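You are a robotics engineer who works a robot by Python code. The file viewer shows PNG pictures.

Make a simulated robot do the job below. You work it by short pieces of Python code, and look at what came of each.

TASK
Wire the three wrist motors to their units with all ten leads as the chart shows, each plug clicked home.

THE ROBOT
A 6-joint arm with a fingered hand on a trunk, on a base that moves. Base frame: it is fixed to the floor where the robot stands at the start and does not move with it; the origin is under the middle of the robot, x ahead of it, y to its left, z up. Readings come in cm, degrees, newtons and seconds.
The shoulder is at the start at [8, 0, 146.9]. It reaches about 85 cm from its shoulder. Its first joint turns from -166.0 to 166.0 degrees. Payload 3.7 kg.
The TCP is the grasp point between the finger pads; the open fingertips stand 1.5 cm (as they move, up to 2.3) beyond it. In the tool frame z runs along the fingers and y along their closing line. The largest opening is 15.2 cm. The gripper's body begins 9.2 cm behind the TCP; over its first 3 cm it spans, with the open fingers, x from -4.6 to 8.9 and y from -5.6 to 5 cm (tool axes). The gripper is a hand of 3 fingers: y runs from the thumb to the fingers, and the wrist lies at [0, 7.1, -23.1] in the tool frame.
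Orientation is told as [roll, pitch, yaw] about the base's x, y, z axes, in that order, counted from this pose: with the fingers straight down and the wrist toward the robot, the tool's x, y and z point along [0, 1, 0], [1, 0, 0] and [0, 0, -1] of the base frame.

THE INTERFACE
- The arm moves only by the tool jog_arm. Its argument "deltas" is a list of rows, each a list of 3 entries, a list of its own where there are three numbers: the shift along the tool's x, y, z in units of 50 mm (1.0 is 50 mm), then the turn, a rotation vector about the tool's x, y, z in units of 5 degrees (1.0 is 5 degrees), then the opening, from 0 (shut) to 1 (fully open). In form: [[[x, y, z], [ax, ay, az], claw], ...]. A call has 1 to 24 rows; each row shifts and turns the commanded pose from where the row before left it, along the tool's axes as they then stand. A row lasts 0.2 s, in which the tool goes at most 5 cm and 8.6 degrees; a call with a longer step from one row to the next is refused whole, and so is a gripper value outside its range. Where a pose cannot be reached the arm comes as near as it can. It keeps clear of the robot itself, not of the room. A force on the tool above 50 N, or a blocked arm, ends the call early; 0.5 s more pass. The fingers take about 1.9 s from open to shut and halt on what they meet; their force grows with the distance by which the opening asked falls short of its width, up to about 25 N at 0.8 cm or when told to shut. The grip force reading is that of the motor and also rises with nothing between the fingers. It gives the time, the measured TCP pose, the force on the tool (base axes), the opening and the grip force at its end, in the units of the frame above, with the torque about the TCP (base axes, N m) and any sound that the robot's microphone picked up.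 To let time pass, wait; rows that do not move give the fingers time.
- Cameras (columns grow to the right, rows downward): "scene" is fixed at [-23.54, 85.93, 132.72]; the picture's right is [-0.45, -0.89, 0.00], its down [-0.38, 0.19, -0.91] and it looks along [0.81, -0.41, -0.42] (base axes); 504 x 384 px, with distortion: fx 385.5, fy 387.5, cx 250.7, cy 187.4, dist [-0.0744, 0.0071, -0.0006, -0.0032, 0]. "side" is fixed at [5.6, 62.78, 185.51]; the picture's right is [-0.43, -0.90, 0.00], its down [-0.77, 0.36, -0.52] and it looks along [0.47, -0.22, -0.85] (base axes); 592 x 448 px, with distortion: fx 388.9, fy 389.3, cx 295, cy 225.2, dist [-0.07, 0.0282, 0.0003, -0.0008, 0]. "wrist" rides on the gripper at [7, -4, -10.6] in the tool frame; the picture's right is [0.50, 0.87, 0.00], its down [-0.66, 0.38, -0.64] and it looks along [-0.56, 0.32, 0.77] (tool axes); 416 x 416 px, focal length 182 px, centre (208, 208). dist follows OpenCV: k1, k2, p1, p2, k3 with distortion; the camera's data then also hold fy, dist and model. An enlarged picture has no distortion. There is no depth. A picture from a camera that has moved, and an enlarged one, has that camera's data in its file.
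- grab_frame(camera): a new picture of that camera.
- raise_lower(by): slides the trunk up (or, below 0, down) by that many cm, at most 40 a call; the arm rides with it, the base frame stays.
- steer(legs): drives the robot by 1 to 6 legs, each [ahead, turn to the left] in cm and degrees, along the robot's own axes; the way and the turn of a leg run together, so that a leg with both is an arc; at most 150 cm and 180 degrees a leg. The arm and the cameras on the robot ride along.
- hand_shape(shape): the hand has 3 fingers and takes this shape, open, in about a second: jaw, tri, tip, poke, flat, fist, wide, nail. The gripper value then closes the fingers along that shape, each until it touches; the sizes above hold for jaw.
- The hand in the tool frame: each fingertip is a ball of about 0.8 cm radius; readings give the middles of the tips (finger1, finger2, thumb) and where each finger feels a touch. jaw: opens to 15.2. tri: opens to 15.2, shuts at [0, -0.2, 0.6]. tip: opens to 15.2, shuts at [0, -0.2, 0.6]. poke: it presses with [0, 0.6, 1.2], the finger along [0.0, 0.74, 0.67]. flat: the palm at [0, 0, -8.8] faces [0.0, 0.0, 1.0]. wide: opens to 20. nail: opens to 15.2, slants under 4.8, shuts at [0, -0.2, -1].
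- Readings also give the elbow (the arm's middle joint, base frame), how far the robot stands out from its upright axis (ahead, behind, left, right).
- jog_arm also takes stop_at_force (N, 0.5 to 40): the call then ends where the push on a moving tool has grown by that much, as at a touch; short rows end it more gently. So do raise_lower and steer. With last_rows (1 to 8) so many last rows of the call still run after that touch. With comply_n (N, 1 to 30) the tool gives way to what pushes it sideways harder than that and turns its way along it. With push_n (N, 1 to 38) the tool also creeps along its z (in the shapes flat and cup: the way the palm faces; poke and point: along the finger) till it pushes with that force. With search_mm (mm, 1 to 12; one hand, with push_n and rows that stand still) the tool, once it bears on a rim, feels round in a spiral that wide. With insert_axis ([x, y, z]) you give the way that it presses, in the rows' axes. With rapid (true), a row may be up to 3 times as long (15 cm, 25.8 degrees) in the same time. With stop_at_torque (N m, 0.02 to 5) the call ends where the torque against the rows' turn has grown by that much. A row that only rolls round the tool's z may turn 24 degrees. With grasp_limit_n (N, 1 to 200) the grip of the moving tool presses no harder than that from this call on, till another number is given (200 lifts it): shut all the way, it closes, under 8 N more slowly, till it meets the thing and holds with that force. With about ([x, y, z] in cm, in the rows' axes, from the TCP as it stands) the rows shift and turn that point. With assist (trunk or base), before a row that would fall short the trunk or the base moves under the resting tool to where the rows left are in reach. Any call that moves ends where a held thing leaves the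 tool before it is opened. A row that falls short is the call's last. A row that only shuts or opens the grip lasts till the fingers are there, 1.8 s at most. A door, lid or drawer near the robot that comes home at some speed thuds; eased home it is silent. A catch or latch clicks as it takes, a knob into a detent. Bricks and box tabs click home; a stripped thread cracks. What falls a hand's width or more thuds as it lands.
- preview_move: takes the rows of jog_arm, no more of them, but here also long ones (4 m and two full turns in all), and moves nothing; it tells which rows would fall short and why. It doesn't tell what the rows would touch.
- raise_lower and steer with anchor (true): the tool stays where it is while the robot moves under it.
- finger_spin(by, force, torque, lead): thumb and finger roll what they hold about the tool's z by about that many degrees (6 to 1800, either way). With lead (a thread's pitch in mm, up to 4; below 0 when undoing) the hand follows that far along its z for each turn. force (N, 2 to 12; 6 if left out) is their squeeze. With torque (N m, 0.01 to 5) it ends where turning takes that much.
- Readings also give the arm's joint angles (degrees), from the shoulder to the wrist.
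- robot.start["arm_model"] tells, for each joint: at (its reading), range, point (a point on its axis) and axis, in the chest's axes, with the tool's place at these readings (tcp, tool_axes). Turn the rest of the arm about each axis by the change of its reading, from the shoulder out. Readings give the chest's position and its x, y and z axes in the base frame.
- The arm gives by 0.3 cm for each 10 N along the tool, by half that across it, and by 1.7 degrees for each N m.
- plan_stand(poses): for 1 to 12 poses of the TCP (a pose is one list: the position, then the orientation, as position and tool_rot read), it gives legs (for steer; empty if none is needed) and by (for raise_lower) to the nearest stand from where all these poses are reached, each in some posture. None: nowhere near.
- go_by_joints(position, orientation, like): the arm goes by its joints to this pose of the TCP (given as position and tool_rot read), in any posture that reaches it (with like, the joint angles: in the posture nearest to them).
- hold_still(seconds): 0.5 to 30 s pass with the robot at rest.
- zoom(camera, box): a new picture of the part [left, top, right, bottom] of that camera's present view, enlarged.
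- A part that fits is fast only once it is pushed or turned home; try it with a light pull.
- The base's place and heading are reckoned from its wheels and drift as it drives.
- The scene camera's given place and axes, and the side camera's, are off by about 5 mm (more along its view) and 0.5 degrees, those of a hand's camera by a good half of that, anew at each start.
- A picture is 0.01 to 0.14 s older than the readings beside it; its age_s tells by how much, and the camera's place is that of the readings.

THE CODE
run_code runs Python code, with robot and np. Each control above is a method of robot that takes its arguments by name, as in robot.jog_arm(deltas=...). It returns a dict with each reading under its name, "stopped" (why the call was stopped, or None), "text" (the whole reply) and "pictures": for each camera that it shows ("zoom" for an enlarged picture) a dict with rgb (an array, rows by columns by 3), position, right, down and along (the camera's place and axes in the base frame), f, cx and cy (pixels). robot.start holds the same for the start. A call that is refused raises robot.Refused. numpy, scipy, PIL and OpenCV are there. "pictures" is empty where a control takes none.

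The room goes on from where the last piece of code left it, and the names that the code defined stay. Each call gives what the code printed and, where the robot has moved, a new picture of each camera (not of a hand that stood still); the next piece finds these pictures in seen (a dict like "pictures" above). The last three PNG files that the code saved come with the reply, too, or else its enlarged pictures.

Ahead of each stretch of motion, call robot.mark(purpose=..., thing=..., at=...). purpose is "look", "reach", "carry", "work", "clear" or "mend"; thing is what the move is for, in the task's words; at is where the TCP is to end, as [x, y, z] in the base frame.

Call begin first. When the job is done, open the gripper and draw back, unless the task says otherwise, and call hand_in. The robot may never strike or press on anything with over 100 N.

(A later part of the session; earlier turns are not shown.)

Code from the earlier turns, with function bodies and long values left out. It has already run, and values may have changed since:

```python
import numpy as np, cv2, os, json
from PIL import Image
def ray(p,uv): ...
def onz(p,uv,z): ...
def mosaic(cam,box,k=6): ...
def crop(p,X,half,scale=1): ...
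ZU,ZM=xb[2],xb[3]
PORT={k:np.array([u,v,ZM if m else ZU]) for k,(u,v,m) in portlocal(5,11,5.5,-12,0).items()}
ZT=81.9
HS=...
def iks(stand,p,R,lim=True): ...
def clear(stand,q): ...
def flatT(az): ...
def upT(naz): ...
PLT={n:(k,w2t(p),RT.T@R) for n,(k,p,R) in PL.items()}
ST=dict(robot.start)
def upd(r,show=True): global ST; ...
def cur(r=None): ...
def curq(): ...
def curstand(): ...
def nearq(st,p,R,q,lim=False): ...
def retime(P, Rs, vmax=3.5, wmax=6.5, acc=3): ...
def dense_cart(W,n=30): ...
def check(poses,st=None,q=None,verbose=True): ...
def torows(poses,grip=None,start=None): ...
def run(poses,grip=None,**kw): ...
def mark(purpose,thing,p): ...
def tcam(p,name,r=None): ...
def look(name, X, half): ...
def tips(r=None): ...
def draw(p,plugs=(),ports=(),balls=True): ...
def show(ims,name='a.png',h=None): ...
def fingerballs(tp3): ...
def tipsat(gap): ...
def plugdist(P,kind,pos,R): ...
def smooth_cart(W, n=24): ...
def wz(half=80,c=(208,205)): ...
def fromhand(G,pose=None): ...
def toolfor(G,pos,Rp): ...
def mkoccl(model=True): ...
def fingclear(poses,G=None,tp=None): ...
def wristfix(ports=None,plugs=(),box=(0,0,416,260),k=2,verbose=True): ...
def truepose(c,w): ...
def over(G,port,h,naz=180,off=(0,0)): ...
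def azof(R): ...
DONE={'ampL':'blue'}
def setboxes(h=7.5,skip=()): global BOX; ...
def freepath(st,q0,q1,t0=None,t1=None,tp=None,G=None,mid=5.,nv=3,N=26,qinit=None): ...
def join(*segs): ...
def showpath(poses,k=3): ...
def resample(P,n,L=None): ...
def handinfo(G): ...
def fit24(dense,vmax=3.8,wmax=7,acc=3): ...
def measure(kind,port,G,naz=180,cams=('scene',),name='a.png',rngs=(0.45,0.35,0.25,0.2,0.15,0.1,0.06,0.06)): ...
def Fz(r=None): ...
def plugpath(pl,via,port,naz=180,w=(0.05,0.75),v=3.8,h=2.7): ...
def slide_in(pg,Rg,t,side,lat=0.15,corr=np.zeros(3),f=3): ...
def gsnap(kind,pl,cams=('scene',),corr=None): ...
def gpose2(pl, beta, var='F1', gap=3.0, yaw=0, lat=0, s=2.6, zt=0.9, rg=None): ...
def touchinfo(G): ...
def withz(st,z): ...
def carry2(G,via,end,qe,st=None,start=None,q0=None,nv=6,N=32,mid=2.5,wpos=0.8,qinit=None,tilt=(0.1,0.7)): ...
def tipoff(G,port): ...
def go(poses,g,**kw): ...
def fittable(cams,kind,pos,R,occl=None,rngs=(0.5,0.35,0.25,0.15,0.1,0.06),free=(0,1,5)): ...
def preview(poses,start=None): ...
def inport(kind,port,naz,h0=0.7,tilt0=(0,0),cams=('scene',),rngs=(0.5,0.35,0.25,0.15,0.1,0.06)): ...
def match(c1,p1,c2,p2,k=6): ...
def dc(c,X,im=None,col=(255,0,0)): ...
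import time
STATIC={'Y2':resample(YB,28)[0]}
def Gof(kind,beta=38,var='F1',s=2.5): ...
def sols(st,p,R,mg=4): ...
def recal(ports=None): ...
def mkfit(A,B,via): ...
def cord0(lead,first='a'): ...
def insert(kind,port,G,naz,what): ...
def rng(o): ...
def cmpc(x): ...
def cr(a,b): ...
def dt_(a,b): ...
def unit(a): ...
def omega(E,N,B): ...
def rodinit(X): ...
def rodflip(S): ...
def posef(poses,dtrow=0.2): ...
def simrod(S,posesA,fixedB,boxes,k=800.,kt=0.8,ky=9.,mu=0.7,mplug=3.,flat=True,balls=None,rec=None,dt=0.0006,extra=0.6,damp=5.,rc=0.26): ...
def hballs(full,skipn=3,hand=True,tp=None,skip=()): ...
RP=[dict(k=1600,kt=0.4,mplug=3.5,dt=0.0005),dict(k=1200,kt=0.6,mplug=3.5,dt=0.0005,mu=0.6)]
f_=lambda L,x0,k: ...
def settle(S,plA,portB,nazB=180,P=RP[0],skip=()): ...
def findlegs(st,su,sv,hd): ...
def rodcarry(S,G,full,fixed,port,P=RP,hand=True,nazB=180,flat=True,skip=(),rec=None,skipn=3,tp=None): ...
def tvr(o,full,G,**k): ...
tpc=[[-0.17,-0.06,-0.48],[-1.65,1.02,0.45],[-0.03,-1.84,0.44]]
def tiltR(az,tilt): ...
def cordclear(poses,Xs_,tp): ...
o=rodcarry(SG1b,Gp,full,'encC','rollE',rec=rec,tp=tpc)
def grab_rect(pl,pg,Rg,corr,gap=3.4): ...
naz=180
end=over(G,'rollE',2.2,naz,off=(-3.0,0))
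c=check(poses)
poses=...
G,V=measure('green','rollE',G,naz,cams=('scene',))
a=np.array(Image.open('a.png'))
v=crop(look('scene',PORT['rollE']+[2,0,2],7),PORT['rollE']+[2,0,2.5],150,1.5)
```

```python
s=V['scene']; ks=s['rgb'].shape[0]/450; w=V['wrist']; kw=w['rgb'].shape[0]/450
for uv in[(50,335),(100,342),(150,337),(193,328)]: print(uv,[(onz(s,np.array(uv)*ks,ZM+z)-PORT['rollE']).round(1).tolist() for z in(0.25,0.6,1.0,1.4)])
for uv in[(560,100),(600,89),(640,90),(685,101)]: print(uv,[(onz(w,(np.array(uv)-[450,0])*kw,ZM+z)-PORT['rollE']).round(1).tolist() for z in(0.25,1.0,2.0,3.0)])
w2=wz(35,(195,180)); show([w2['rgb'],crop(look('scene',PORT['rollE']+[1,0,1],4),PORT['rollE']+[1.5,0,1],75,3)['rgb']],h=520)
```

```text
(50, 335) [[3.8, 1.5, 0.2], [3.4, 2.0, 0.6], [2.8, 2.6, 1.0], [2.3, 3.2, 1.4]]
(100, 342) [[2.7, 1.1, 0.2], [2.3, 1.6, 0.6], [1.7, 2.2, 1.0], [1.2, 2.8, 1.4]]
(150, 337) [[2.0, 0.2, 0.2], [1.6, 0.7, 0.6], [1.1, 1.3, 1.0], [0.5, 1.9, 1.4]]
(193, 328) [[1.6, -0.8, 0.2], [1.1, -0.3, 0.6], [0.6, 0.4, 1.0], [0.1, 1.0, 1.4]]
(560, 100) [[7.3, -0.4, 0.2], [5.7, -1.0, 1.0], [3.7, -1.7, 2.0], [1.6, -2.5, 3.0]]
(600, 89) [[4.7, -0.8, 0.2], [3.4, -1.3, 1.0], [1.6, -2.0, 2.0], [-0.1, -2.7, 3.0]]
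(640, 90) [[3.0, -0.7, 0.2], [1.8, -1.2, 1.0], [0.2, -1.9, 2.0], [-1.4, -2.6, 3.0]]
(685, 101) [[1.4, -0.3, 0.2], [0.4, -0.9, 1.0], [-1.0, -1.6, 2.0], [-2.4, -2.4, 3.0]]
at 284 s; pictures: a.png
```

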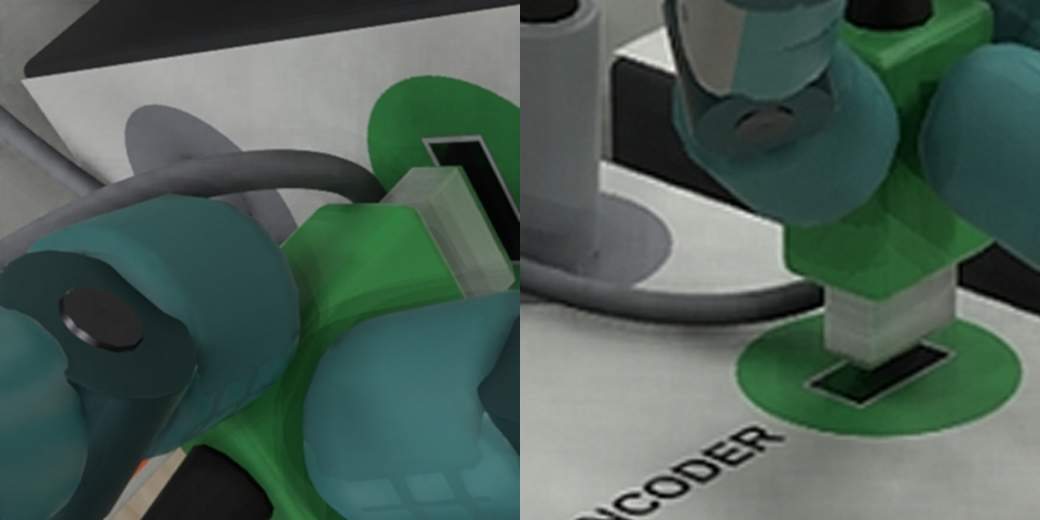

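```python
def pressq(port,naz,h,over_=0.75,fmax=13,nsh=0.08):
    p,R=cur(); n=upT(naz)[:,1]; tot=h+over_; k=int(np.ceil(tot/0.2))
    r=run([(p+n*nsh*(i+1)/k+[0,0,-tot*(i+1)/k],R) for i in range(k)],stop_at_force=fmax); sn='snap' in r['text']
    if not r['stopped'] and Fz()<(9.5 if sn else 12):
        p,R=cur(); r=run([(p+[0,0,-0.14*i],R) for i in(1,2,3)],stop_at_force=max(3,14-Fz())); sn|='snap' in r['text']
    return sn
ok=insert('green','rollE',G,naz,'green plug in ROLL motor ENCODER port')
pos,Rp,corr=inport('green','rollE',naz,h0=0.0 if ok else 0.6,rngs=(0.3,0.25,0.15,0.1,0.06))
```

```text
t=286.2 tcp [-18.61  10.79  92.73] F [-0.4 -0.3 -0.3] gap 2.52 ff 25.1 q [  4 -17 105 -68 -53 -66] zc 145.36 | touch: [[-0.16, -0.47, 0.59], [-1.36, 0.48, 0.61], [-0.31, -1.46, 0.38]] ; joints allow a turn about the tool's z of: [360.0, -110.0] ; stopped in row 6: the force on the tool changed by as much as was asked; the commanded pose now lies on the row's line, as far along as the tool got
   left [ 0.06 -0.08 -0.09] 0.6
   plug-port [-0.05  0.09  0.64]
t=288.1 tcp [-18.59  10.82  91.92] F [-0.9  0.6  7.9] gap 2.67 ff 25.0 q [  3 -17 103 -70 -52 -63] zc 145.27 | touch: [[-0.09, -0.47, 0.51], [-1.39, 0.56, 0.37], [-0.34, -1.51, 0.38]] ; joints allow a turn about the tool's z of: [290.0, -50.0] ; heard: snap
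   left [-0.1  -0.02 -0.53] 0.68
t=289.5 tcp [-18.56  10.82  91.94] F [ 1.1 -2.1  2.5] gap 2.71 ff 24.6 q [  3 -17 103 -69 -52 -63] zc 145.26 | touch: [[-0.18, -0.41, 0.5], [-1.4, 0.49, 0.42], [-0.24, -1.48, 0.4]] ; joints allow a turn about the tool's z of: [290.0, -50.0] ; stopped in row 3: the force on the tool changed by as much as was asked; the commanded pose now lies on the row's line, as far along as the tool got
   left [-0.03  0.   -0.44] 0.27
t=290.6 tcp [-18.58  10.8   92.03] F [-0.8  0.1 -4.6] gap 2.7 ff 24.6 q [  4 -17 104 -68 -53 -65] zc 145.44 | touch: [[-0.08, -0.45, 0.57], [-1.39, 0.43, 0.39], [-0.31, -1.51, 0.36]] ; joints allow a turn about the tool's z of: [300.0, -50.0]
   left [0.03 0.01 0.26] 0.56
   pull 4.6 N, hand rose 0.09 of 0.35
cam fix [-0.16 -0.   -0.25  0.19 -0.22 -0.03] res 0.005 n 242
  h 0.00 tilt [-0.5  0.4] off [-0.    0.02] top leans [0.01 0.01] res 0.008 true-reading [-0.14  0.01 -0.19]
at 291 s; pictures: scene, wrist, side, a.png
```

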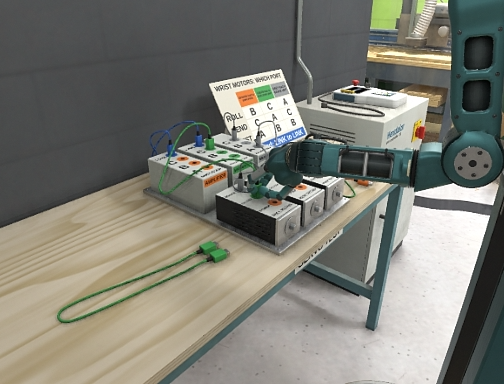

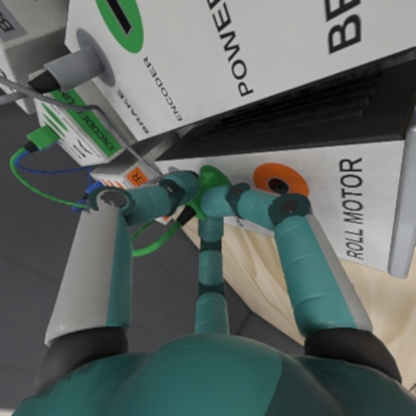

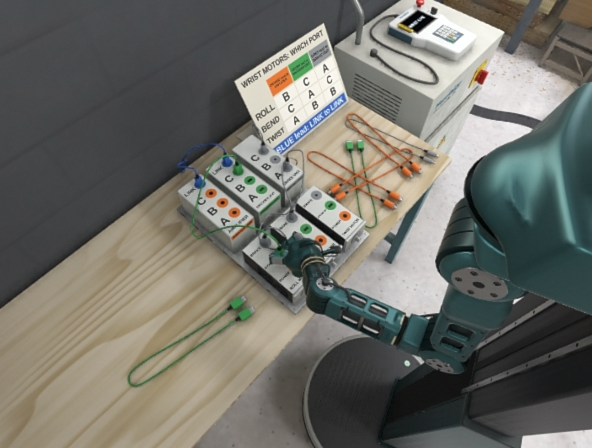

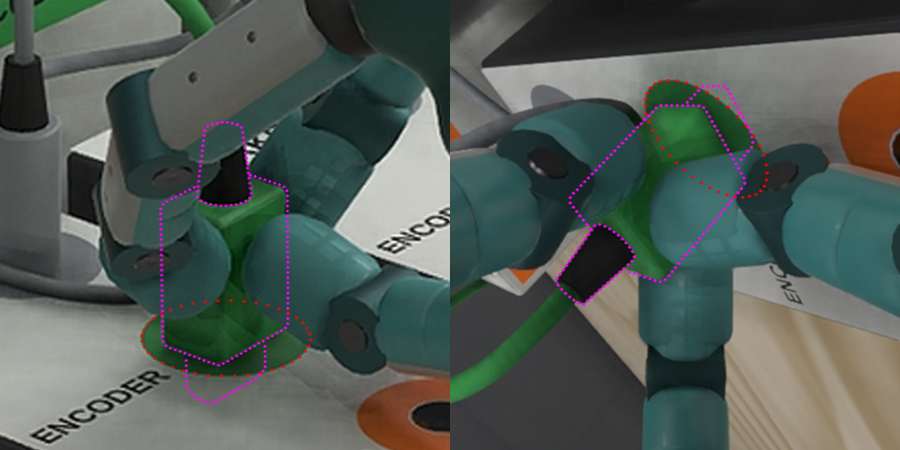

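```python
DONE['rollE']='green'; XG1=o[0]['X'] if isinstance(o[0],dict) else None
SD=tcam(mosaic('side',[165,140,310,280],k=4),'side'); SC=tcam(mosaic('scene',[140,105,290,215],k=4),'scene')
STATIC['G1']=resample(XG1[3:-3],56)[0]
ims=[dc(SC,XG1),dc(SD,XG1)]; show(ims,'b.png',h=520)
Gg=Gof('green',44,'F1',s=2.6); ims=[]; SIM={}
for first,port,via in[('a','encB',[(-15,24,92),(-8,16,105),(1,4,106)]),('b','encB',[(-19,24,92),(-10,16,105),(1,4,106)]),('a','twistE',[(-18,23,92),(-23,12,102),(-22,-4,100)]),('b','twistE',[(-22,23,92),(-24,12,102),(-22,-4,100)])]:
    S=rodinit(cord0('G2',first)); pp=plugpath(PLT['G2'+first],via,port,180,w=(0.03,0.7)); full=[toolfor(Gg,*x) for x in pp]; print(first,port)
    oo=rodcarry(S,Gg,full,None,port,tp=tpc); SIM[first,port]=oo; ims.append(tvr(oo,full,Gg,vr=(-25,55),s=5,ur=(-45,33)))
show(ims)
```

```text
a encB
   gaps [{'ampB': (2.0, 5.0)}, {}] [([-24.4, 29.1, 82.8], 154, 3, -1.0), ([-23.9, 29.5, 82.7], 153, 2, 0.1)]
b encB
   gaps [{'ampC': (1.5, 4.9)}, {'ampC': (1.3, 4.9)}] [([-19.9, 25.0, 82.7], 162, 0, 1.0), ([-19.4, 27.2, 82.7], 155, 1, 1.0)]
a twistE
   gaps [{}, {}] [([-31.1, 28.3, 82.7], 150, 1, 1.0), ([-32.6, 30.0, 82.8], 138, 4, 1.0)]
b twistE
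   gaps [{}, {'bendP': (1.6, 4.9)}] [([-10.4, 23.3, 82.7], 6, 2, 1.0), ([-6.5, 23.0, 82.8], -1, 4, 1.0)]
at 291 s; pictures: b.png, a.png
```

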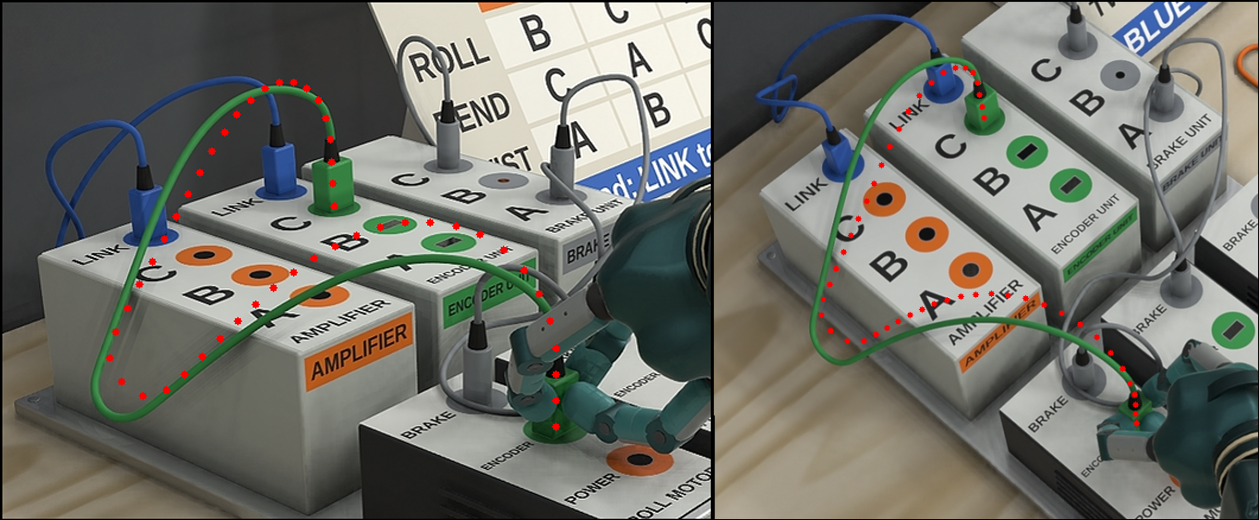

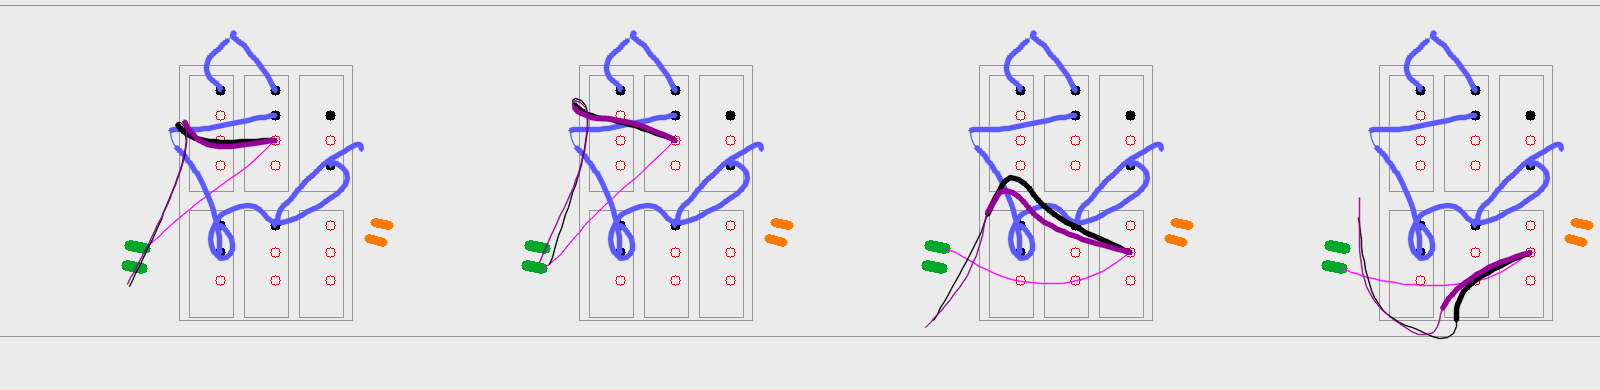

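```python
gG1=match(SC,f_([(330,140),(325,110),(300,90),(265,87),(225,102),(185,150),(150,215),(120,290),(98,360),(98,400),(125,418),(180,392),(250,335),(330,287),(410,262),(470,260),(520,280),(545,305)],0,SC['rgb'].shape[0]/520),SD,f_([(978,88),(970,68),(945,60),(915,68),(880,98),(855,150),(838,220),(822,280),(814,330),(825,357),(850,360),(900,343),(960,325),(1020,320),(1075,333),(1115,358),(1133,390)],715,SD['rgb'].shape[0]/520),k=1); print(gG1.round().astype(int).tolist())
STATIC['G1']=resample(np.vstack([[10,0,97.5],gG1[1:-1],[-17.5,11,94.5]]),60)[0]
st=curstand(); setboxes(h=8)
for tw in((-19.7,26,160),(-19.7,26,145),(-22,28,155)):
    plx=('green',np.array([tw[0],tw[1],82.68]),flatT(tw[2]))
    for yaw,beta in((0,43),(15,43),(15,48)):
        pg,Rg=gpose2(plx,beta,gap=3.4,s=2.5,yaw=yaw); s=''
        for z in(145,141,137,133,129,125):
            for q in sols(withz(st,z),pg,Rg,mg=0): s+=' %d%s h%.1f'%(z,q.round().astype(int).tolist(),clear(withz(st,z),q)[0])
        print(tw,yaw,beta,s.replace(', ',','),cordclear([(pg,Rg)],[STATIC['G1']],tipsat(3.4)))
```

```text
[[8, 1, 99], [10, 1, 101], [12, 4, 101], [13, 7, 101], [13, 10, 98], [11, 14, 97], [9, 17, 95], [9, 20, 91], [7, 22, 90], [5, 22, 88], [2, 20, 89], [-1, 18, 93], [-5, 15, 96], [-8, 13, 98], [-12, 12, 98], [-15, 11, 98], [-18, 12, 97]]
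Traceback (most recent call last):
  File "code209", line 11, in <module>
    print(tw,yaw,beta,s.replace(', ',','),cordclear([(pg,Rg)],[STATIC['G1']],tipsat(3.4)))
                                          ~~~~~~~~~^^^^^^^^^^^^^^^^^^^^^^^^^^^^^^^^^^^^^^
  File "code192", line 19, in cordclear
    Bc=A(i*0.2); out.append(min(float((np.linalg.norm(x[:,None]-Bc[None,:,:3],axis=2)-Bc[None,:,3]).min()) for x in Xs_))
  File "code43", line 50, in f
    x=min(t/0.2,len(A)-1.000001); i=int(x); return A[i]*(1-x+i)+A[i+1]*(x-i)
                                                                ~^^^^^
IndexError: index 1 is out of bounds for axis 0 with size 1
at 291 s; pictures: none, as the robot has not moved
```

```python
def cordclear(poses,Xs_,tp):
    B=np.vstack([fingerballs(tp),HS]); out=[]
    for p,R in poses:
        P=B[:,:3]@R.T+p; out.append(min(float((np.linalg.norm(x[:,None]-P[None],axis=2)-B[None,:,3]).min()) for x in Xs_))
    return np.round(out,1).tolist()
for tw in((-19.7,26,160),(-19.7,26,145),(-22,28,155),(-8,23,0)):
    plx=('green',np.array([tw[0],tw[1],82.68]),flatT(tw[2]))
    for yaw,beta in((0,43),(15,43),(15,48)) if tw[2] else((-10,43),):
        pg,Rg=gpose2(plx,beta,gap=3.4,s=2.5,yaw=yaw); s=''
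        for z in(145,141,137,133,129,125):
            for q in iks(withz(st,z),pg,Rg):
                if abs(q[0])<100 and q[4]<0: s+=' %d%s h%.1f'%(z,q.round().astype(int).tolist(),clear(withz(st,z),q)[0])
        print(tw,yaw,beta,s.replace(', ',','),cordclear([(pg,Rg)],[STATIC['G1']],tipsat(3.4)))
```

```text
(-19.7, 26, 160) 0 43  [2.9]
(-19.7, 26, 160) 15 43  [4.7]
(-19.7, 26, 160) 15 48  129[-1,49,36,-26,-114,-113] h2.9 [5.3]
(-19.7, 26, 145) 0 43  [1.1]
(-19.7, 26, 145) 15 43  [2.7]
(-19.7, 26, 145) 15 48  [3.4]
(-22, 28, 155) 0 43  [5.4]
(-22, 28, 155) 15 43  [6.5]
(-22, 28, 155) 15 48  133[-2,47,32,-21,-111,-104] h3.4 [6.5]
(-8, 23, 0) -10 43  145[5,4,75,31,-48,54] h2.6 141[5,2,86,27,-56,59] h2.6 137[5,1,95,25,-64,64] h2.6 133[5,1,104,24,-72,68] h2.6 129[5,3,111,23,-80,71] h2.6 125[5,5,117,22,-88,75] h2.6 [8.7]
at 291 s; pictures: none, as the robot has not moved
```

```python
def twinpose(S):
    X=S['X']; t=X[-1]-X[-4]; az=np.degrees(np.arctan2(t[1],t[0])); return ('green',np.array([X[-1][0],X[-1][1],82.68]),flatT(az))
def second(S,fixed,port,via,G,w=(0.03,0.7),naz=180,P=RP,flat=True):
    tw=twinpose(S); pp=plugpath(tw,via,port,naz,w=w); full=[toolfor(G,*x) for x in pp]; return rodcarry(rodflip(S),G,full,fixed,port,tp=tpc,P=P,flat=flat),full
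ims=[]; t0=time.time()
for key,fixed,port,via in[(('b','encB'),'encB','twistE',[(-21,25,94),(-24,12,106),(-22,-4,103)]),(('b','encB'),'encB','twistE',[(-21,25,94),(-20,12,112),(-15,-12,114),(-14,-24,106),(-18,-17,99)]),(('b','twistE'),'twistE','encB',[(-9,23,94),(-8,15,108),(0,3,106)]),(('b','twistE'),'twistE','encB',[(-9,23,94),(-8,12,112),(-2,-10,114),(3,-14,110),(4,-4,103)])]:
    oo,full=second(SIM[key][0],fixed,port,via,Gg); ims.append(tvr(oo,full,Gg,vr=(-35,35),s=6,ur=(-42,30))); print([x['X'][6:-6:4].round().astype(int).tolist() for x in oo[:1]])
show(ims); print(time.time()-t0)
```

```text
gaps [{'encB': (0.0, 4.6)}, {'encB': (0.0, 4.6)}] 
[[[-17, -9, 98], [-17, -4, 101], [-17, 2, 100], [-18, 7, 97], [-18, 12, 94], [-14, 12, 92], [-11, 9, 95], [-7, 6, 99], [-2, 4, 102], [3, 1, 101]]]
   gaps [{'encB': (0.0, 4.6)}, {'encB': (0.0, 4.6), 'bendP': (1.8, 2.7)}] 
[[[-17, -10, 99], [-17, -4, 102], [-18, 1, 101], [-18, 6, 97], [-19, 10, 93], [-15, 9, 91], [-11, 7, 95], [-7, 5, 99], [-2, 3, 102], [3, 1, 101]]]
   gaps [{'brkB': (0.9, 1.3), 'twistE': (0.0, 4.6)}, {'twistE': (0.0, 4.6)}] 
[[[4, 0, 102], [3, -4, 106], [3, -9, 106], [6, -11, 101], [10, -10, 97], [6, -10, 94], [1, -10, 96], [-4, -10, 99], [-10, -10, 100], [-16, -11, 98]]]
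   gaps [{'brkB': (2.3, 4.8), 'twistE': (0.0, 4.6)}, {'brkB': (2.1, 4.9), 'twistE': (0.0, 4.6)}] 
[[[4, -2, 101], [3, -8, 101], [3, -13, 97], [3, -16, 92], [4, -19, 87], [1, -16, 85], [-2, -14, 91], [-5, -13, 96], [-10, -12, 99], [-15, -11, 98]]]
96.27020621299744
at 291 s; pictures: a.png
```

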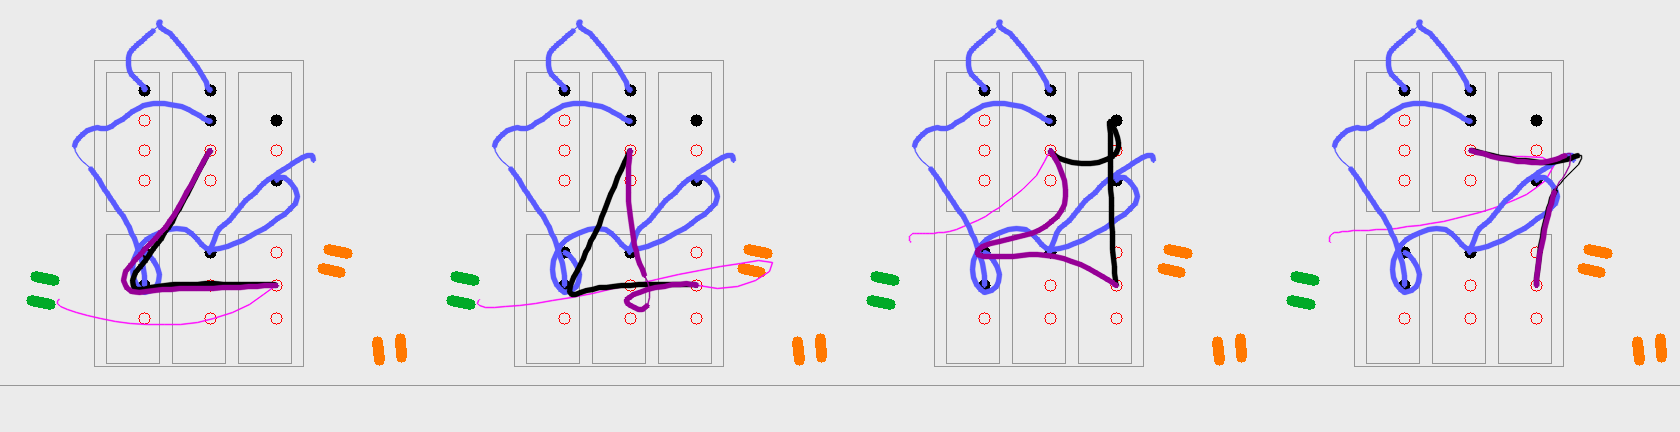

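```python
XR=oo[0]['X']; oo1,_=second(SIM['b','encB'][0],'encB','twistE',[(-21,25,94),(-24,12,106),(-22,-4,103)],Gg,P=RP[:1]); XL=oo1[0]['X']
Gy=Gof('grey',37,s=2.4); Go=Gof('orange',38,s=2.5); tpy=tipsat(1.5); tpo=tipsat(2.1)
def plugclear(pose,tp,extra=(),skip=()):
    B=np.vstack([fingerballs(tp),HS]); P=B[:,:3]@pose[1].T+pose[0]; m=99
    for n,k in list(DONE.items())+list(extra):
        if n in skip: continue
        m=min(m,min(float((x-B[:,3]).min()) for x in plugdist(P,k,PORT[n],upT(180))))
    return round(m,1)
ex=[('twistE','green'),('encB','green')]
for port,Gx,tp,nazs in(('twistB',Gy,tpy,(120,135,225,240,255,270,285)),('brkB',Gy,tpy,(120,135,150,210,225,240,255,270)),('bendE',Gg,tpc,(180,)),('encA',Gg,tpc,(180,)),('rollP',Go,tpo,(135,180,225))):
    for nz in nazs:
        pose=over(Gx,port,0.3,nz); print(port,nz,'plugs',plugclear(pose,tp,ex),'env %.1f'%fingclear([pose],tp=tp),'R',cordclear([pose],[XR[4:-4]],tp),'L',cordclear([pose],[XL[4:-4]],tp),{k:cordclear([pose],[x],tp)[0] for k,x in STATIC.items() if cordclear([pose],[x],tp)[0]<0.5})
```

```text
gaps [{'encB': (0.0, 4.6)}] 
twistB 120 plugs 1.1 env 0.2 R [-0.4] L [-3.3] {'Y1': -0.3}
twistB 135 plugs 1.4 env 0.2 R [0.6] L [-3.7] {'Y1': 0.1}
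twistB 225 plugs 1.4 env 0.2 R [0.7] L [-0.2] {}
twistB 240 plugs 1.0 env 0.2 R [-0.2] L [-0.3] {}
twistB 255 plugs 0.8 env 0.2 R [-0.3] L [0.6] {}
twistB 270 plugs 1.0 env 0.2 R [-0.5] L [1.4] {}
twistB 285 plugs 1.4 env 0.2 R [-0.2] L [2.3] {'Y1': 0.1}
brkB 120 plugs 0.6 env -1.3 R [-0.6] L [1.6] {'Y1': 0.0}
brkB 135 plugs 1.0 env -0.7 R [-0.4] L [3.1] {'Y1': -0.2}
brkB 150 plugs 0.6 env -0.1 R [-0.8] L [5.0] {'Y2': -0.6}
brkB 210 plugs 0.6 env -0.1 R [0.8] L [8.0] {'Y2': -0.3, 'Y1': 0.1}
brkB 225 plugs 1.3 env -0.6 R [0.2] L [8.7] {'Y2': 0.0}
brkB 240 plugs 0.6 env -1.3 R [-0.6] L [9.5] {}
brkB 255 plugs 0.4 env -1.3 R [-0.0] L [10.3] {'Y1': -0.1}
brkB 270 plugs 0.5 env -0.7 R [0.1] L [10.9] {'Y1': -0.3}
bendE 180 plugs 4.3 env 1.0 R [6.2] L [1.8] {}
encA 180 plugs 2.4 env -0.2 R [2.9] L [-0.9] {'Y2': -0.3}
rollP 135 plugs 2.2 env 0.0 R [21.1] L [2.1] {}
rollP 180 plugs 3.7 env 0.0 R [18.0] L [3.8] {}
rollP 225 plugs 2.4 env 0.0 R [11.1] L [2.5] {}
at 291 s; pictures: none, as the robot has not moved
```

```python
S=rodinit(cord0('G2','b')); ims=[]; SIM2={}
for i,(via,w) in enumerate([([(-22,24,90),(-26,14,96),(-25,-2,96)],(0.03,0.7)),([(-22,25,94),(-24,14,110),(-21,-4,108)],(0.03,0.7)),([(-22,23,92),(-24,12,102),(-22,-4,100)],(0.4,0.95)),([(-21,24,92),(-22,12,103),(-21,-4,102)],(0.02,0.35)),([(-24,26,90),(-32,16,98),(-28,-4,98)],(0.03,0.7))]):
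    pp=plugpath(PLT['G2b'],via,'twistE',180,w=w); full=[toolfor(Gg,*x) for x in pp]; oo=rodcarry(S,Gg,full,None,'twistE',tp=tpc); SIM2[i]=oo; ims.append(tvr(oo,full,Gg,vr=(-20,45),s=5,ur=(-48,20)))
show(ims)
```

```text
gaps [{}, {'bendP': (2.0, 5.0)}] [([-7.7, 23.3, 82.8], 2, 3, 1.0), ([-5.9, 23.3, 82.8], 2, 3, 1.0)]
   gaps [{}, {}] [([-16.2, 23.9, 82.7], 16, -27, 0.9), ([-11.4, 26.0, 82.7], 11, -2, 1.0)]
   gaps [{'bendP': (2.0, 5.0)}, {}] [([-5.8, 23.9, 82.8], 3, 3, 1.0), ([-0.7, 25.1, 82.8], 14, 4, 1.0)]
   gaps [{}, {}] [([-15.8, 25.7, 82.7], 22, 0, 1.0), ([-9.6, 22.9, 82.8], 0, 2, 1.0)]
   gaps [{}, {}] [([-9.0, 24.2, 82.8], 8, 4, 1.0), ([-8.9, 24.4, 82.7], 4, 2, 1.0)]
at 291 s; pictures: a.png
```

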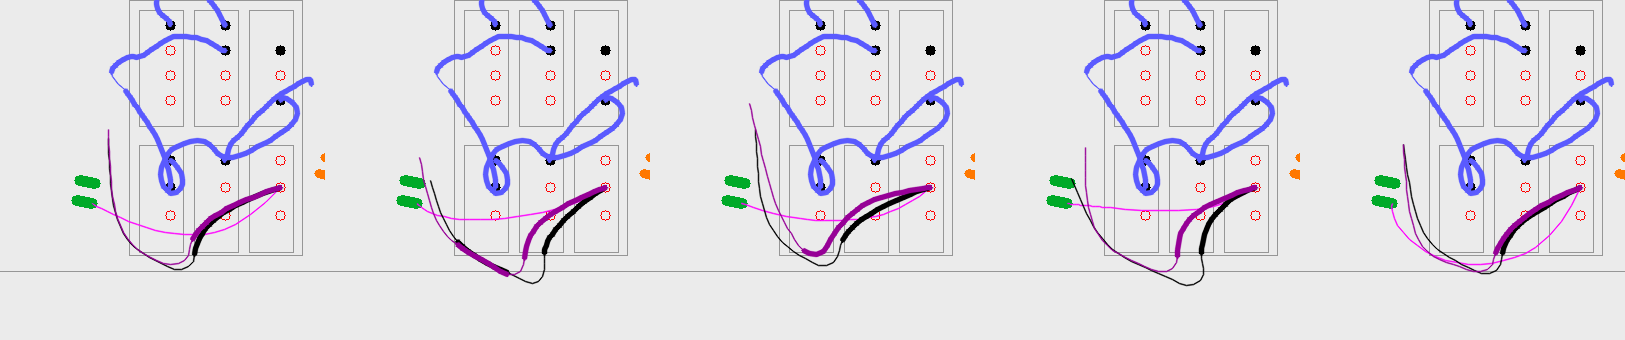

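```python
pl=PLT['G2b']; t=pl[2][:,2]; side=-pl[2][:,0]; st=curstand(); print((PLT['G2a'][1]-pl[1])@pl[2])
pg,Rg=gpose2(pl,42,gap=3.3,s=2.45,yaw=0)
for z in(141,139,138,137,135):
    print(z,[[q.round().astype(int).tolist() for q in iks(withz(st,z),pg-b_*t+[0,0,u_],Rg) if abs(q[0])<100 and q[4]<0] for b_,u_ in((2.8,2.5),(2.8,0.4),(0,0),(0,3))],[q.round().astype(int).tolist() for q in sols(withz(st,z),*over(Gg,'twistE',0,180))])
def leave(naz,target,qguess,gap,back=2.2,up=2.0,relgap=3.4,t0=None,t1=(0,0,-1),mid=4,st=None,qinit=None):
    st=st or curstand(); p,R=cur(); n=upT(naz)[:,1]; a=(p+[0,0,0.0]+0.1*n,R); b=(p+back*n+[0,0,up],R); q1=nearq(st,*b,curq()); q2=nearq(st,*target,np.array(qguess,float))
    seg=freepath(st,q1,q2,t0=(n*back+[0,0,up]) if t0 is None else t0,t1=t1,tp=tipsat(gap),mid=mid,qinit=qinit); D=join(dense_cart([a,b]),seg)
    for v,w_,ac in[(4,7.5,3),(4.5,8.1,2.5),(4.9,8.45,2)]:
        ps_=retime(*D,vmax=v,wmax=w_,acc=ac)
        if len(ps_)<=22: break
    poses=[(p+[0,0,-0.15],R),(p+[0,0,-0.1],R)]+ps_; c=check(poses); showpath(poses,2); print('   q2',c['Q'][:,1].min().round(),'fingers',fingclear(poses[6:-3],tp=tipsat(gap)),'cords',cordclear(poses,list(STATIC.values()),tipsat(relgap)))
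    return poses,np.r_[[relgap]*6,[gap]*(len(poses)-6)]/15.2,c
dz=st[3]-138; pre=(pg-2.8*t+0.3*side+[0,0,0.45+dz],Rg); setboxes(h=8)
poses,g,c=leave(180,pre,[-5,40,40,-42,-80,-158],3.35,back=1.8,up=2.2,t0=[-0.2,0.3,1]); preview(poses)
```

```text
[ 4.00152744 -0.0109616  -0.29668522]
141 [[[-28, 40, 29, -43, -76, -152]], [], [[-26, 35, 33, -43, -74, -152]], [[-26, 31, 49, -42, -82, -160]]] [[63, -8, 105, 17, -27, -159]]
139 [[[-28, 36, 41, -42, -82, -158]], [[-28, 40, 29, -43, -75, -152]], [[-26, 32, 44, -42, -80, -158]], [[-26, 29, 56, -41, -86, -164]]] [[63, -8, 109, 15, -31, -156]]
138 [[[-28, 35, 46, -41, -85, -160]], [[-28, 38, 36, -42, -79, -155]], [[-26, 31, 49, -42, -82, -160]], [[-26, 29, 59, -41, -88, -166]]] [[63, -8, 111, 14, -33, -155]]
137 [[[-28, 35, 49, -41, -87, -162]], [[-28, 36, 41, -42, -82, -158]], [[-26, 30, 52, -42, -84, -162]], [[-26, 28, 62, -41, -90, -167]]] [[63, -8, 113, 14, -36, -154]]
135 [[[-28, 34, 56, -41, -91, -165]], [[-28, 35, 49, -41, -86, -162]], [[-26, 29, 59, -41, -88, -166]], [[-26, 28, 67, -41, -94, -170]]] [[63, -7, 117, 12, -40, -153]]
  rows 24 margins [136.  46.  35.  92.   5.  17.] hand 3.2 arm 12.8 maxdq 14 end [ -28.   37.   37.  -42.  -80. -155.]
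   [[-19, 11, 92], [-19, 11, 93], [-20, 11, 95], [-23, 14, 96], [-25, 18, 97], [-23, 20, 96], [-21, 22, 94], [-19, 24, 93], [-19, 26, 92], [-19, 29, 92], [-20, 31, 92], [-20, 32, 92]]
   q2 -20.0 fingers 2.63 cords [0.1, 0.1, -0.1, 0.5, 0.9, 2.1, 4.2, 7.1, 7.9, 7.6, 7.3, 7.4, 7.8, 8.3, 9.1, 10.3, 11.3, 12.4, 13.6, 14.8, 15.8, 16.5, 16.6, 16.4]
   preview: every row is in reach
at 291 s; pictures: scene, wrist, side
```

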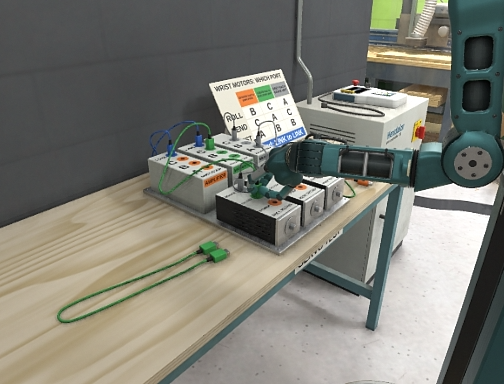

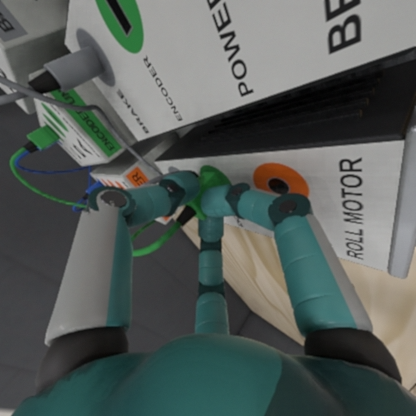

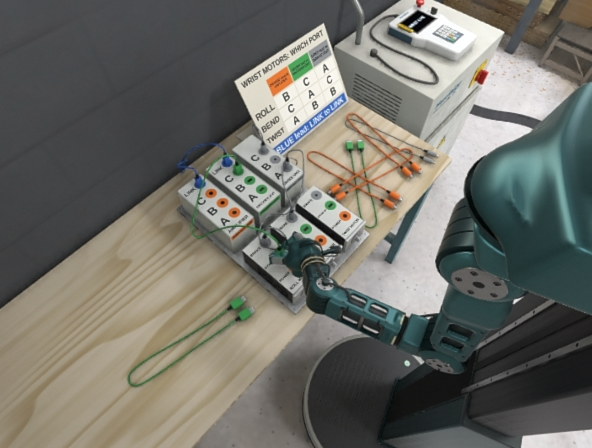

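```python
def leave(naz,target,qguess,gap,back=2.2,up=2.6,relgap=3.3,t0=None,t1=(0,0,-1),mid=4,st=None,qinit=None):
    st=st or curstand(); p,R=cur(); n=upT(naz)[:,1]; a=(p+[0,0,0.6]+0.15*n,R); b=(p+back*n+[0,0,up],R); q1=nearq(st,*b,curq()); q2=nearq(st,*target,np.array(qguess,float))
    seg=freepath(st,q1,q2,t0=(n*back+[0,0,up]) if t0 is None else t0,t1=t1,tp=tipsat(gap),mid=mid,qinit=qinit); D=join(dense_cart([a,b]),seg)
    for v,w_,ac in[(4,7.5,3),(4.5,8.1,2.5),(4.9,8.45,2)]:
        ps_=retime(*D,vmax=v,wmax=w_,acc=ac)
        if len(ps_)<=22: break
    poses=[(p+[0,0,-0.12],R),a]+ps_; c=check(poses); showpath(poses,2); print('   q2',c['Q'][:,1].min().round(),'fingers',fingclear(poses[6:-3],tp=tipsat(gap)),'cords',cordclear(poses,list(STATIC.values()),tipsat(relgap)))
    return poses,np.r_[relgap-0.3,[relgap]*5,[gap]*(len(poses)-6)]/15.2,c
poses,g,c=leave(180,pre,[-5,40,40,-42,-80,-158],3.35,back=1.8,up=2.8,t0=[-0.2,0.3,1])
if c['m']>1 and preview(poses):
    mark('clear','green plug in ROLL motor ENCODER port; on to the near green lead (TWIST)',pre[0]); r=go(poses,g)
    mark('reach','first plug of the near green lead (TWIST)',pg); r=upd(robot.raise_lower(by=-(dz-2.0)))
    PL2=[PLT['G2a'],PLT['G2b']]; c_,wc=wristfix(ports=[],plugs=PL2,box=(130,100,290,260),k=3); corr=truepose(c_,wc)[0]-cur()[0]; print(corr.round(2),(cur()[0]-pg)@pl[2])
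    w=wz(75); sc=crop(look('scene',pl[1],8),pl[1]+[0,2,0],130,2); show([draw(w,PL2,[],True),draw(sc,PL2,[],True)],h=480)
```

```text
rows 23 margins [136.  46.  34.  95.   9.  17.] hand 3.2 arm 12.8 maxdq 14 end [ -28.   37.   37.  -42.  -80. -155.]
   [[-19, 11, 92], [-20, 11, 94], [-21, 11, 96], [-24, 16, 96], [-25, 20, 95], [-22, 22, 94], [-20, 24, 92], [-18, 26, 91], [-18, 28, 91], [-19, 30, 92], [-20, 31, 92], [-20, 32, 92]]
   q2 -20.0 fingers 3.68 cords [0.1, -0.2, -0.2, 1.0, 1.8, 3.3, 5.4, 7.2, 7.8, 8.0, 8.0, 8.5, 9.2, 9.4, 10.2, 11.8, 13.0, 14.0, 15.1, 16.0, 16.5, 16.6, 16.4]
   preview: every row is in reach
t=295.7 tcp [-19.87  31.54  91.91] F [-0.4 -0.3 -0.3] gap 3.26 ff 0.1 q [ -28   38   35  -42  -80 -155] zc 145.45 | joints allow a turn about the tool's z of: [10.0, -10.0]
   left [-0.02 -0.03 -0.17] 0.44
t=296.9 tcp [-19.95  31.59  86.58] F [0.7 0.5 0. ] gap 3.26 ff 0.1 q [ -28   39   34  -42  -79 -154] zc 140.31 | 
cam fix [-0.17 -0.18 -0.09  0.35  0.14 -0.17] res 0.007 n 218
[-0.2  -0.09 -0.1 ] [-0.37797405  2.48393039 -2.86554056]
at 297 s; pictures: scene, wrist, side, a.png
```

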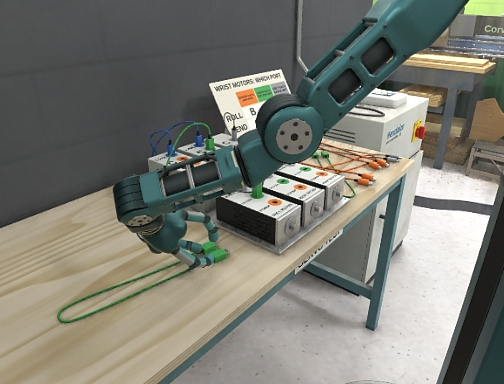

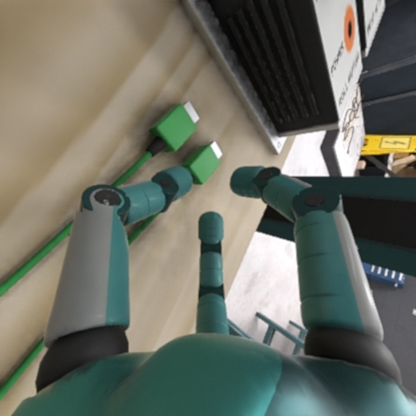

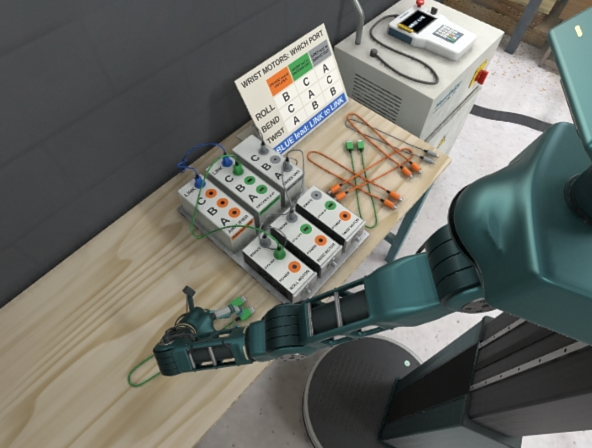

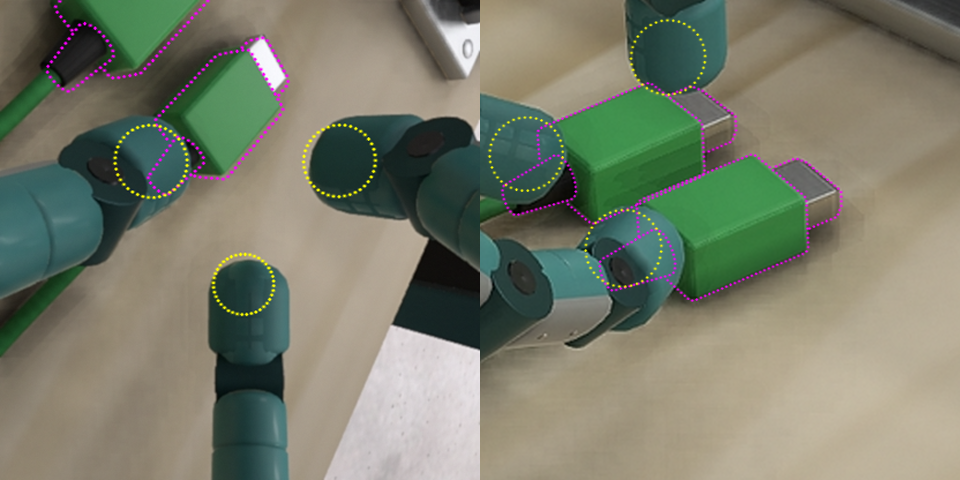

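```python
def close_rect(pl,corr,fw=0.0):
    h=tips()[1:,2].mean()-ZT; print('   tips over table %.2f'%h)
    if h>1.05: print('NOT DOWN'); return None
    p,R=cur(); p=p+fw*pl[2][:,2]; r=run([(p+[0,0,-0.0],R),(p+[0,0,-0.14],R),(p+[0,0,-0.22],R),(p+[0,0,-0.22],R)],grip=np.array([3.0,2.6,0,0])/15.2,grasp_limit_n=200); print(r['fingertips'])
    G,V=gsnap(pl[0],pl,corr=corr); touchinfo(G); return G
r=upd(robot.raise_lower(by=-2.0,stop_at_force=3)); corr[2]=0
if not r['stopped']:
    d=slide_in(pg+0.1*t,Rg,t,side,lat=0.25,corr=corr); print(((tips()+corr-pl[1])@pl[2]).round(2))
    if np.abs(d[:2]).max()<0.45: G=close_rect(pl,corr)
```

```text
t=298.6 tcp [-19.94  31.68  84.65] F [ 0.4  0.  -0.8] gap 3.26 ff 0.0 q [ -28   38   36  -42  -80 -155] zc 138.12 | 
t=301.2 tcp [-19.85  28.67  84.08] F [-0.7  0.3  2.4] gap 3.18 ff 0.0 q [ -26   31   47  -42  -81 -160] zc 138.14 | touch: [-, -, [-0.5, -2.62, 1.63]] ; joints allow a turn about the tool's z of: [20.0, -10.0] ; stopped in row 10: the force on the tool changed by as much as was asked; the commanded pose now lies on the row's line, as far along as the tool got
   left [-0.2   0.04 -0.41] 0.47
   off plan [ 0.2  -0.04 -0.02]
[[ 0.21  2.76 -0.04]
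 [-1.93  0.06 -2.58]
 [ 2.28  0.16 -2.49]]
   tips over table 0.89
t=302.5 tcp [-19.86  28.57  83.86] F [0.5 0.  1. ] gap 2.46 ff 18.2 q [ -26   32   46  -42  -81 -160] zc 138.14 | touch: [[-0.15, 0.16, 0.61], [-1.43, 0.5, 0.5], [-0.25, -1.51, 0.52]] ; joints allow a turn about the tool's z of: [20.0, -10.0]
   left [0.01 0.1  0.  ] 0.1
[[0.3, 0.21, -0.24], [-1.71, 1.02, 0.49], [-0.03, -1.97, 0.52]]
  fit moved [ 0.07 -0.04  0.05] [0.2 0.7 0. ] res 0.006
  tips in plug frame [[0.32, 1.65, -2.13], [-1.38, 0.16, -2.48], [2.05, 0.12, -2.47]] beta 42
  touches in plug frame [[0.14, 0.77, -1.77], [-0.79, 0.14, -2.48], [1.54, 0.15, -2.45]]
at 302 s; pictures: scene, wrist, side, a.png
```

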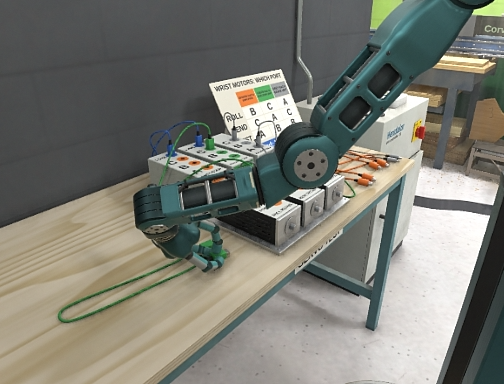

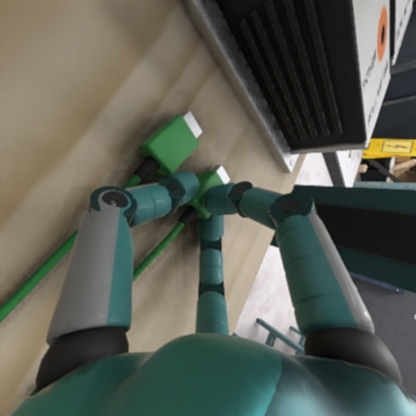

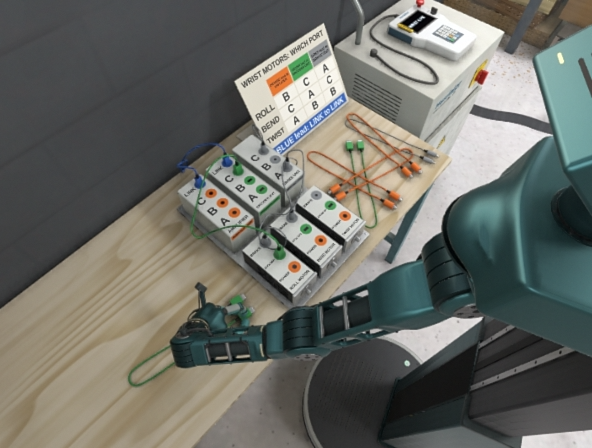

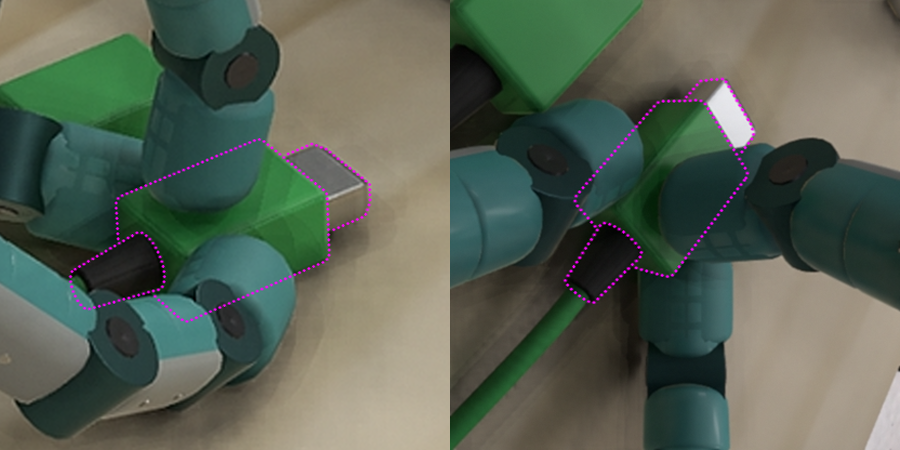

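```python
pos,Rp=fromhand(G); s=V['scene']; d_=ray(s,np.array([242,70])*s['rgb'].shape[0]/450)@Rp; o_=(s['position']-pos)@Rp; print('joint',(o_+d_*(-0.95+0.2-o_[0])/d_[0]).round(2))
w=V['wrist']; d_=ray(w,np.array([340,170])*w['rgb'].shape[0]/450)@Rp; o_=(w['position']-pos)@Rp; print('joint',(o_+d_*(0.95+0.2-o_[0])/d_[0]).round(2))
w=wz(90,(190,170)); PLT['G2a'],e=fittable([w],'green',PLT['G2a'][1]+1.5*t+[0.5,0,0],PLT['G2a'][2],occl=mkoccl(),rngs=(0.8,0.6,0.4,0.25,0.15,0.1)); print(PLT['G2a'][1].round(1),azof(PLT['G2a'][2]),e)
PLT['G2b']=('green',pos,Rp); S=rodinit(cord0('G2','b')); naz=180; end=over(G,'twistE',2.6,naz); qe=sols(curstand(),*end,mg=0)[0]; cand={}; ims=[]; setboxes(h=9)
for key,via,tl in[('a',[(-21,25,88),(-24,16,97),(-24,2,100),(-20,-8,97)],(0.08,0.7)),('b',[(-22,26,88),(-28,18,97),(-28,2,99),(-21,-8,96)],(0.08,0.7))]:
    D=carry2(G,via,end,qe,tilt=tl); poses=fit24(D); c=check(poses); print(key,'q2',c['Q'][:,1].min().round(),c['Q'][::3].round().astype(int).tolist(),cordclear(poses,list(STATIC.values()),ST['fingertips']))
    full=[cur()]+poses+[over(G,'twistE',h,naz) for h in(1.5,0.7,0)]; oo=rodcarry(S,G,full,None,'twistE'); cand[key]=(poses,c,oo,full); ims.append(tvr(oo,full,G,vr=(-20,45),s=6,ur=(-48,20)))
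show(ims)
```

```text
joint [-0.75 18.18  9.09]
joint [ 1.15 12.03 18.3 ]
[-16.   25.6  82.7] -101.55383336235411 0.012307179629878076
  rows 38 margins [ 99.  36.   5. 123.   5.   5.] hand 4.5 arm 14.1 maxdq 16 end [  62.   -5.  116.    9.  -42. -151.]
a q2 -30.0 [[-25, 29, 54, -41, -84, -162], [-15, 21, 90, -30, -97, -166], [-1, 15, 113, -18, -106, -161], [18, 8, 133, -3, -110, -153], [39, -4, 142, 14, -95, -147], [53, -14, 138, 25, -68, -145], [61, -23, 131, 30, -40, -144], [65, -29, 124, 30, -9, -141], [64, -18, 117, 15, -15, -128], [64, -4, 115, 8, -52, -122], [64, 10, 115, 2, -88, -120], [63, 6, 116, 5, -75, -136], [62, -4, 116, 8, -47, -149]] [14.4, 13.4, 12.0, 10.0, 8.0, 6.5, 6.1, 6.0, 4.9, 5.1, 6.1, 6.2, 5.9, 5.6, 5.4, 5.4, 6.2, 6.9, 8.0, 9.7, 11.0, 12.5, 14.2, 11.6, 9.1, 7.6, 6.9, 6.8, 7.0, 7.7, 8.6, 9.0, 8.5, 8.0, 7.6, 7.4, 7.4, 7.4]
   gaps [{'ampA': (0.1, 2.0)}, {}] [([-17.6, 20.1, 82.7], -151, -2, 1.0), ([-10.3, 23.6, 82.7], 3, 0, 1.0)]
  rows 24 margins [ 86.  39.   5. 124.   5.   5.] hand 3.9 arm 14.3 maxdq 13 end [  62.   -5.  116.    9.  -42. -151.]
b q2 -27.0 [[-24, 31, 52, -38, -83, -163], [-13, 21, 89, -21, -98, -167], [6, 13, 118, 2, -108, -167], [36, 2, 137, 28, -107, -166], [57, -8, 141, 37, -96, -162], [73, -18, 142, 40, -80, -160], [77, -26, 140, 35, -53, -160], [64, -18, 127, 19, -32, -162]] [14.5, 13.2, 11.7, 10.1, 8.1, 6.3, 5.4, 6.2, 7.0, 7.2, 8.2, 9.1, 9.4, 9.7, 10.1, 10.9, 12.0, 12.6, 13.4, 14.0, 13.2, 10.3, 8.4, 7.4]
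   gaps [{}, {'bendP': (1.3, 5.0)}] [([-9.9, 23.1, 82.7], 4, 1, 1.0), ([-7.2, 22.6, 82.9], -8, 5, 0.9)]
at 302 s; pictures: a.png
```

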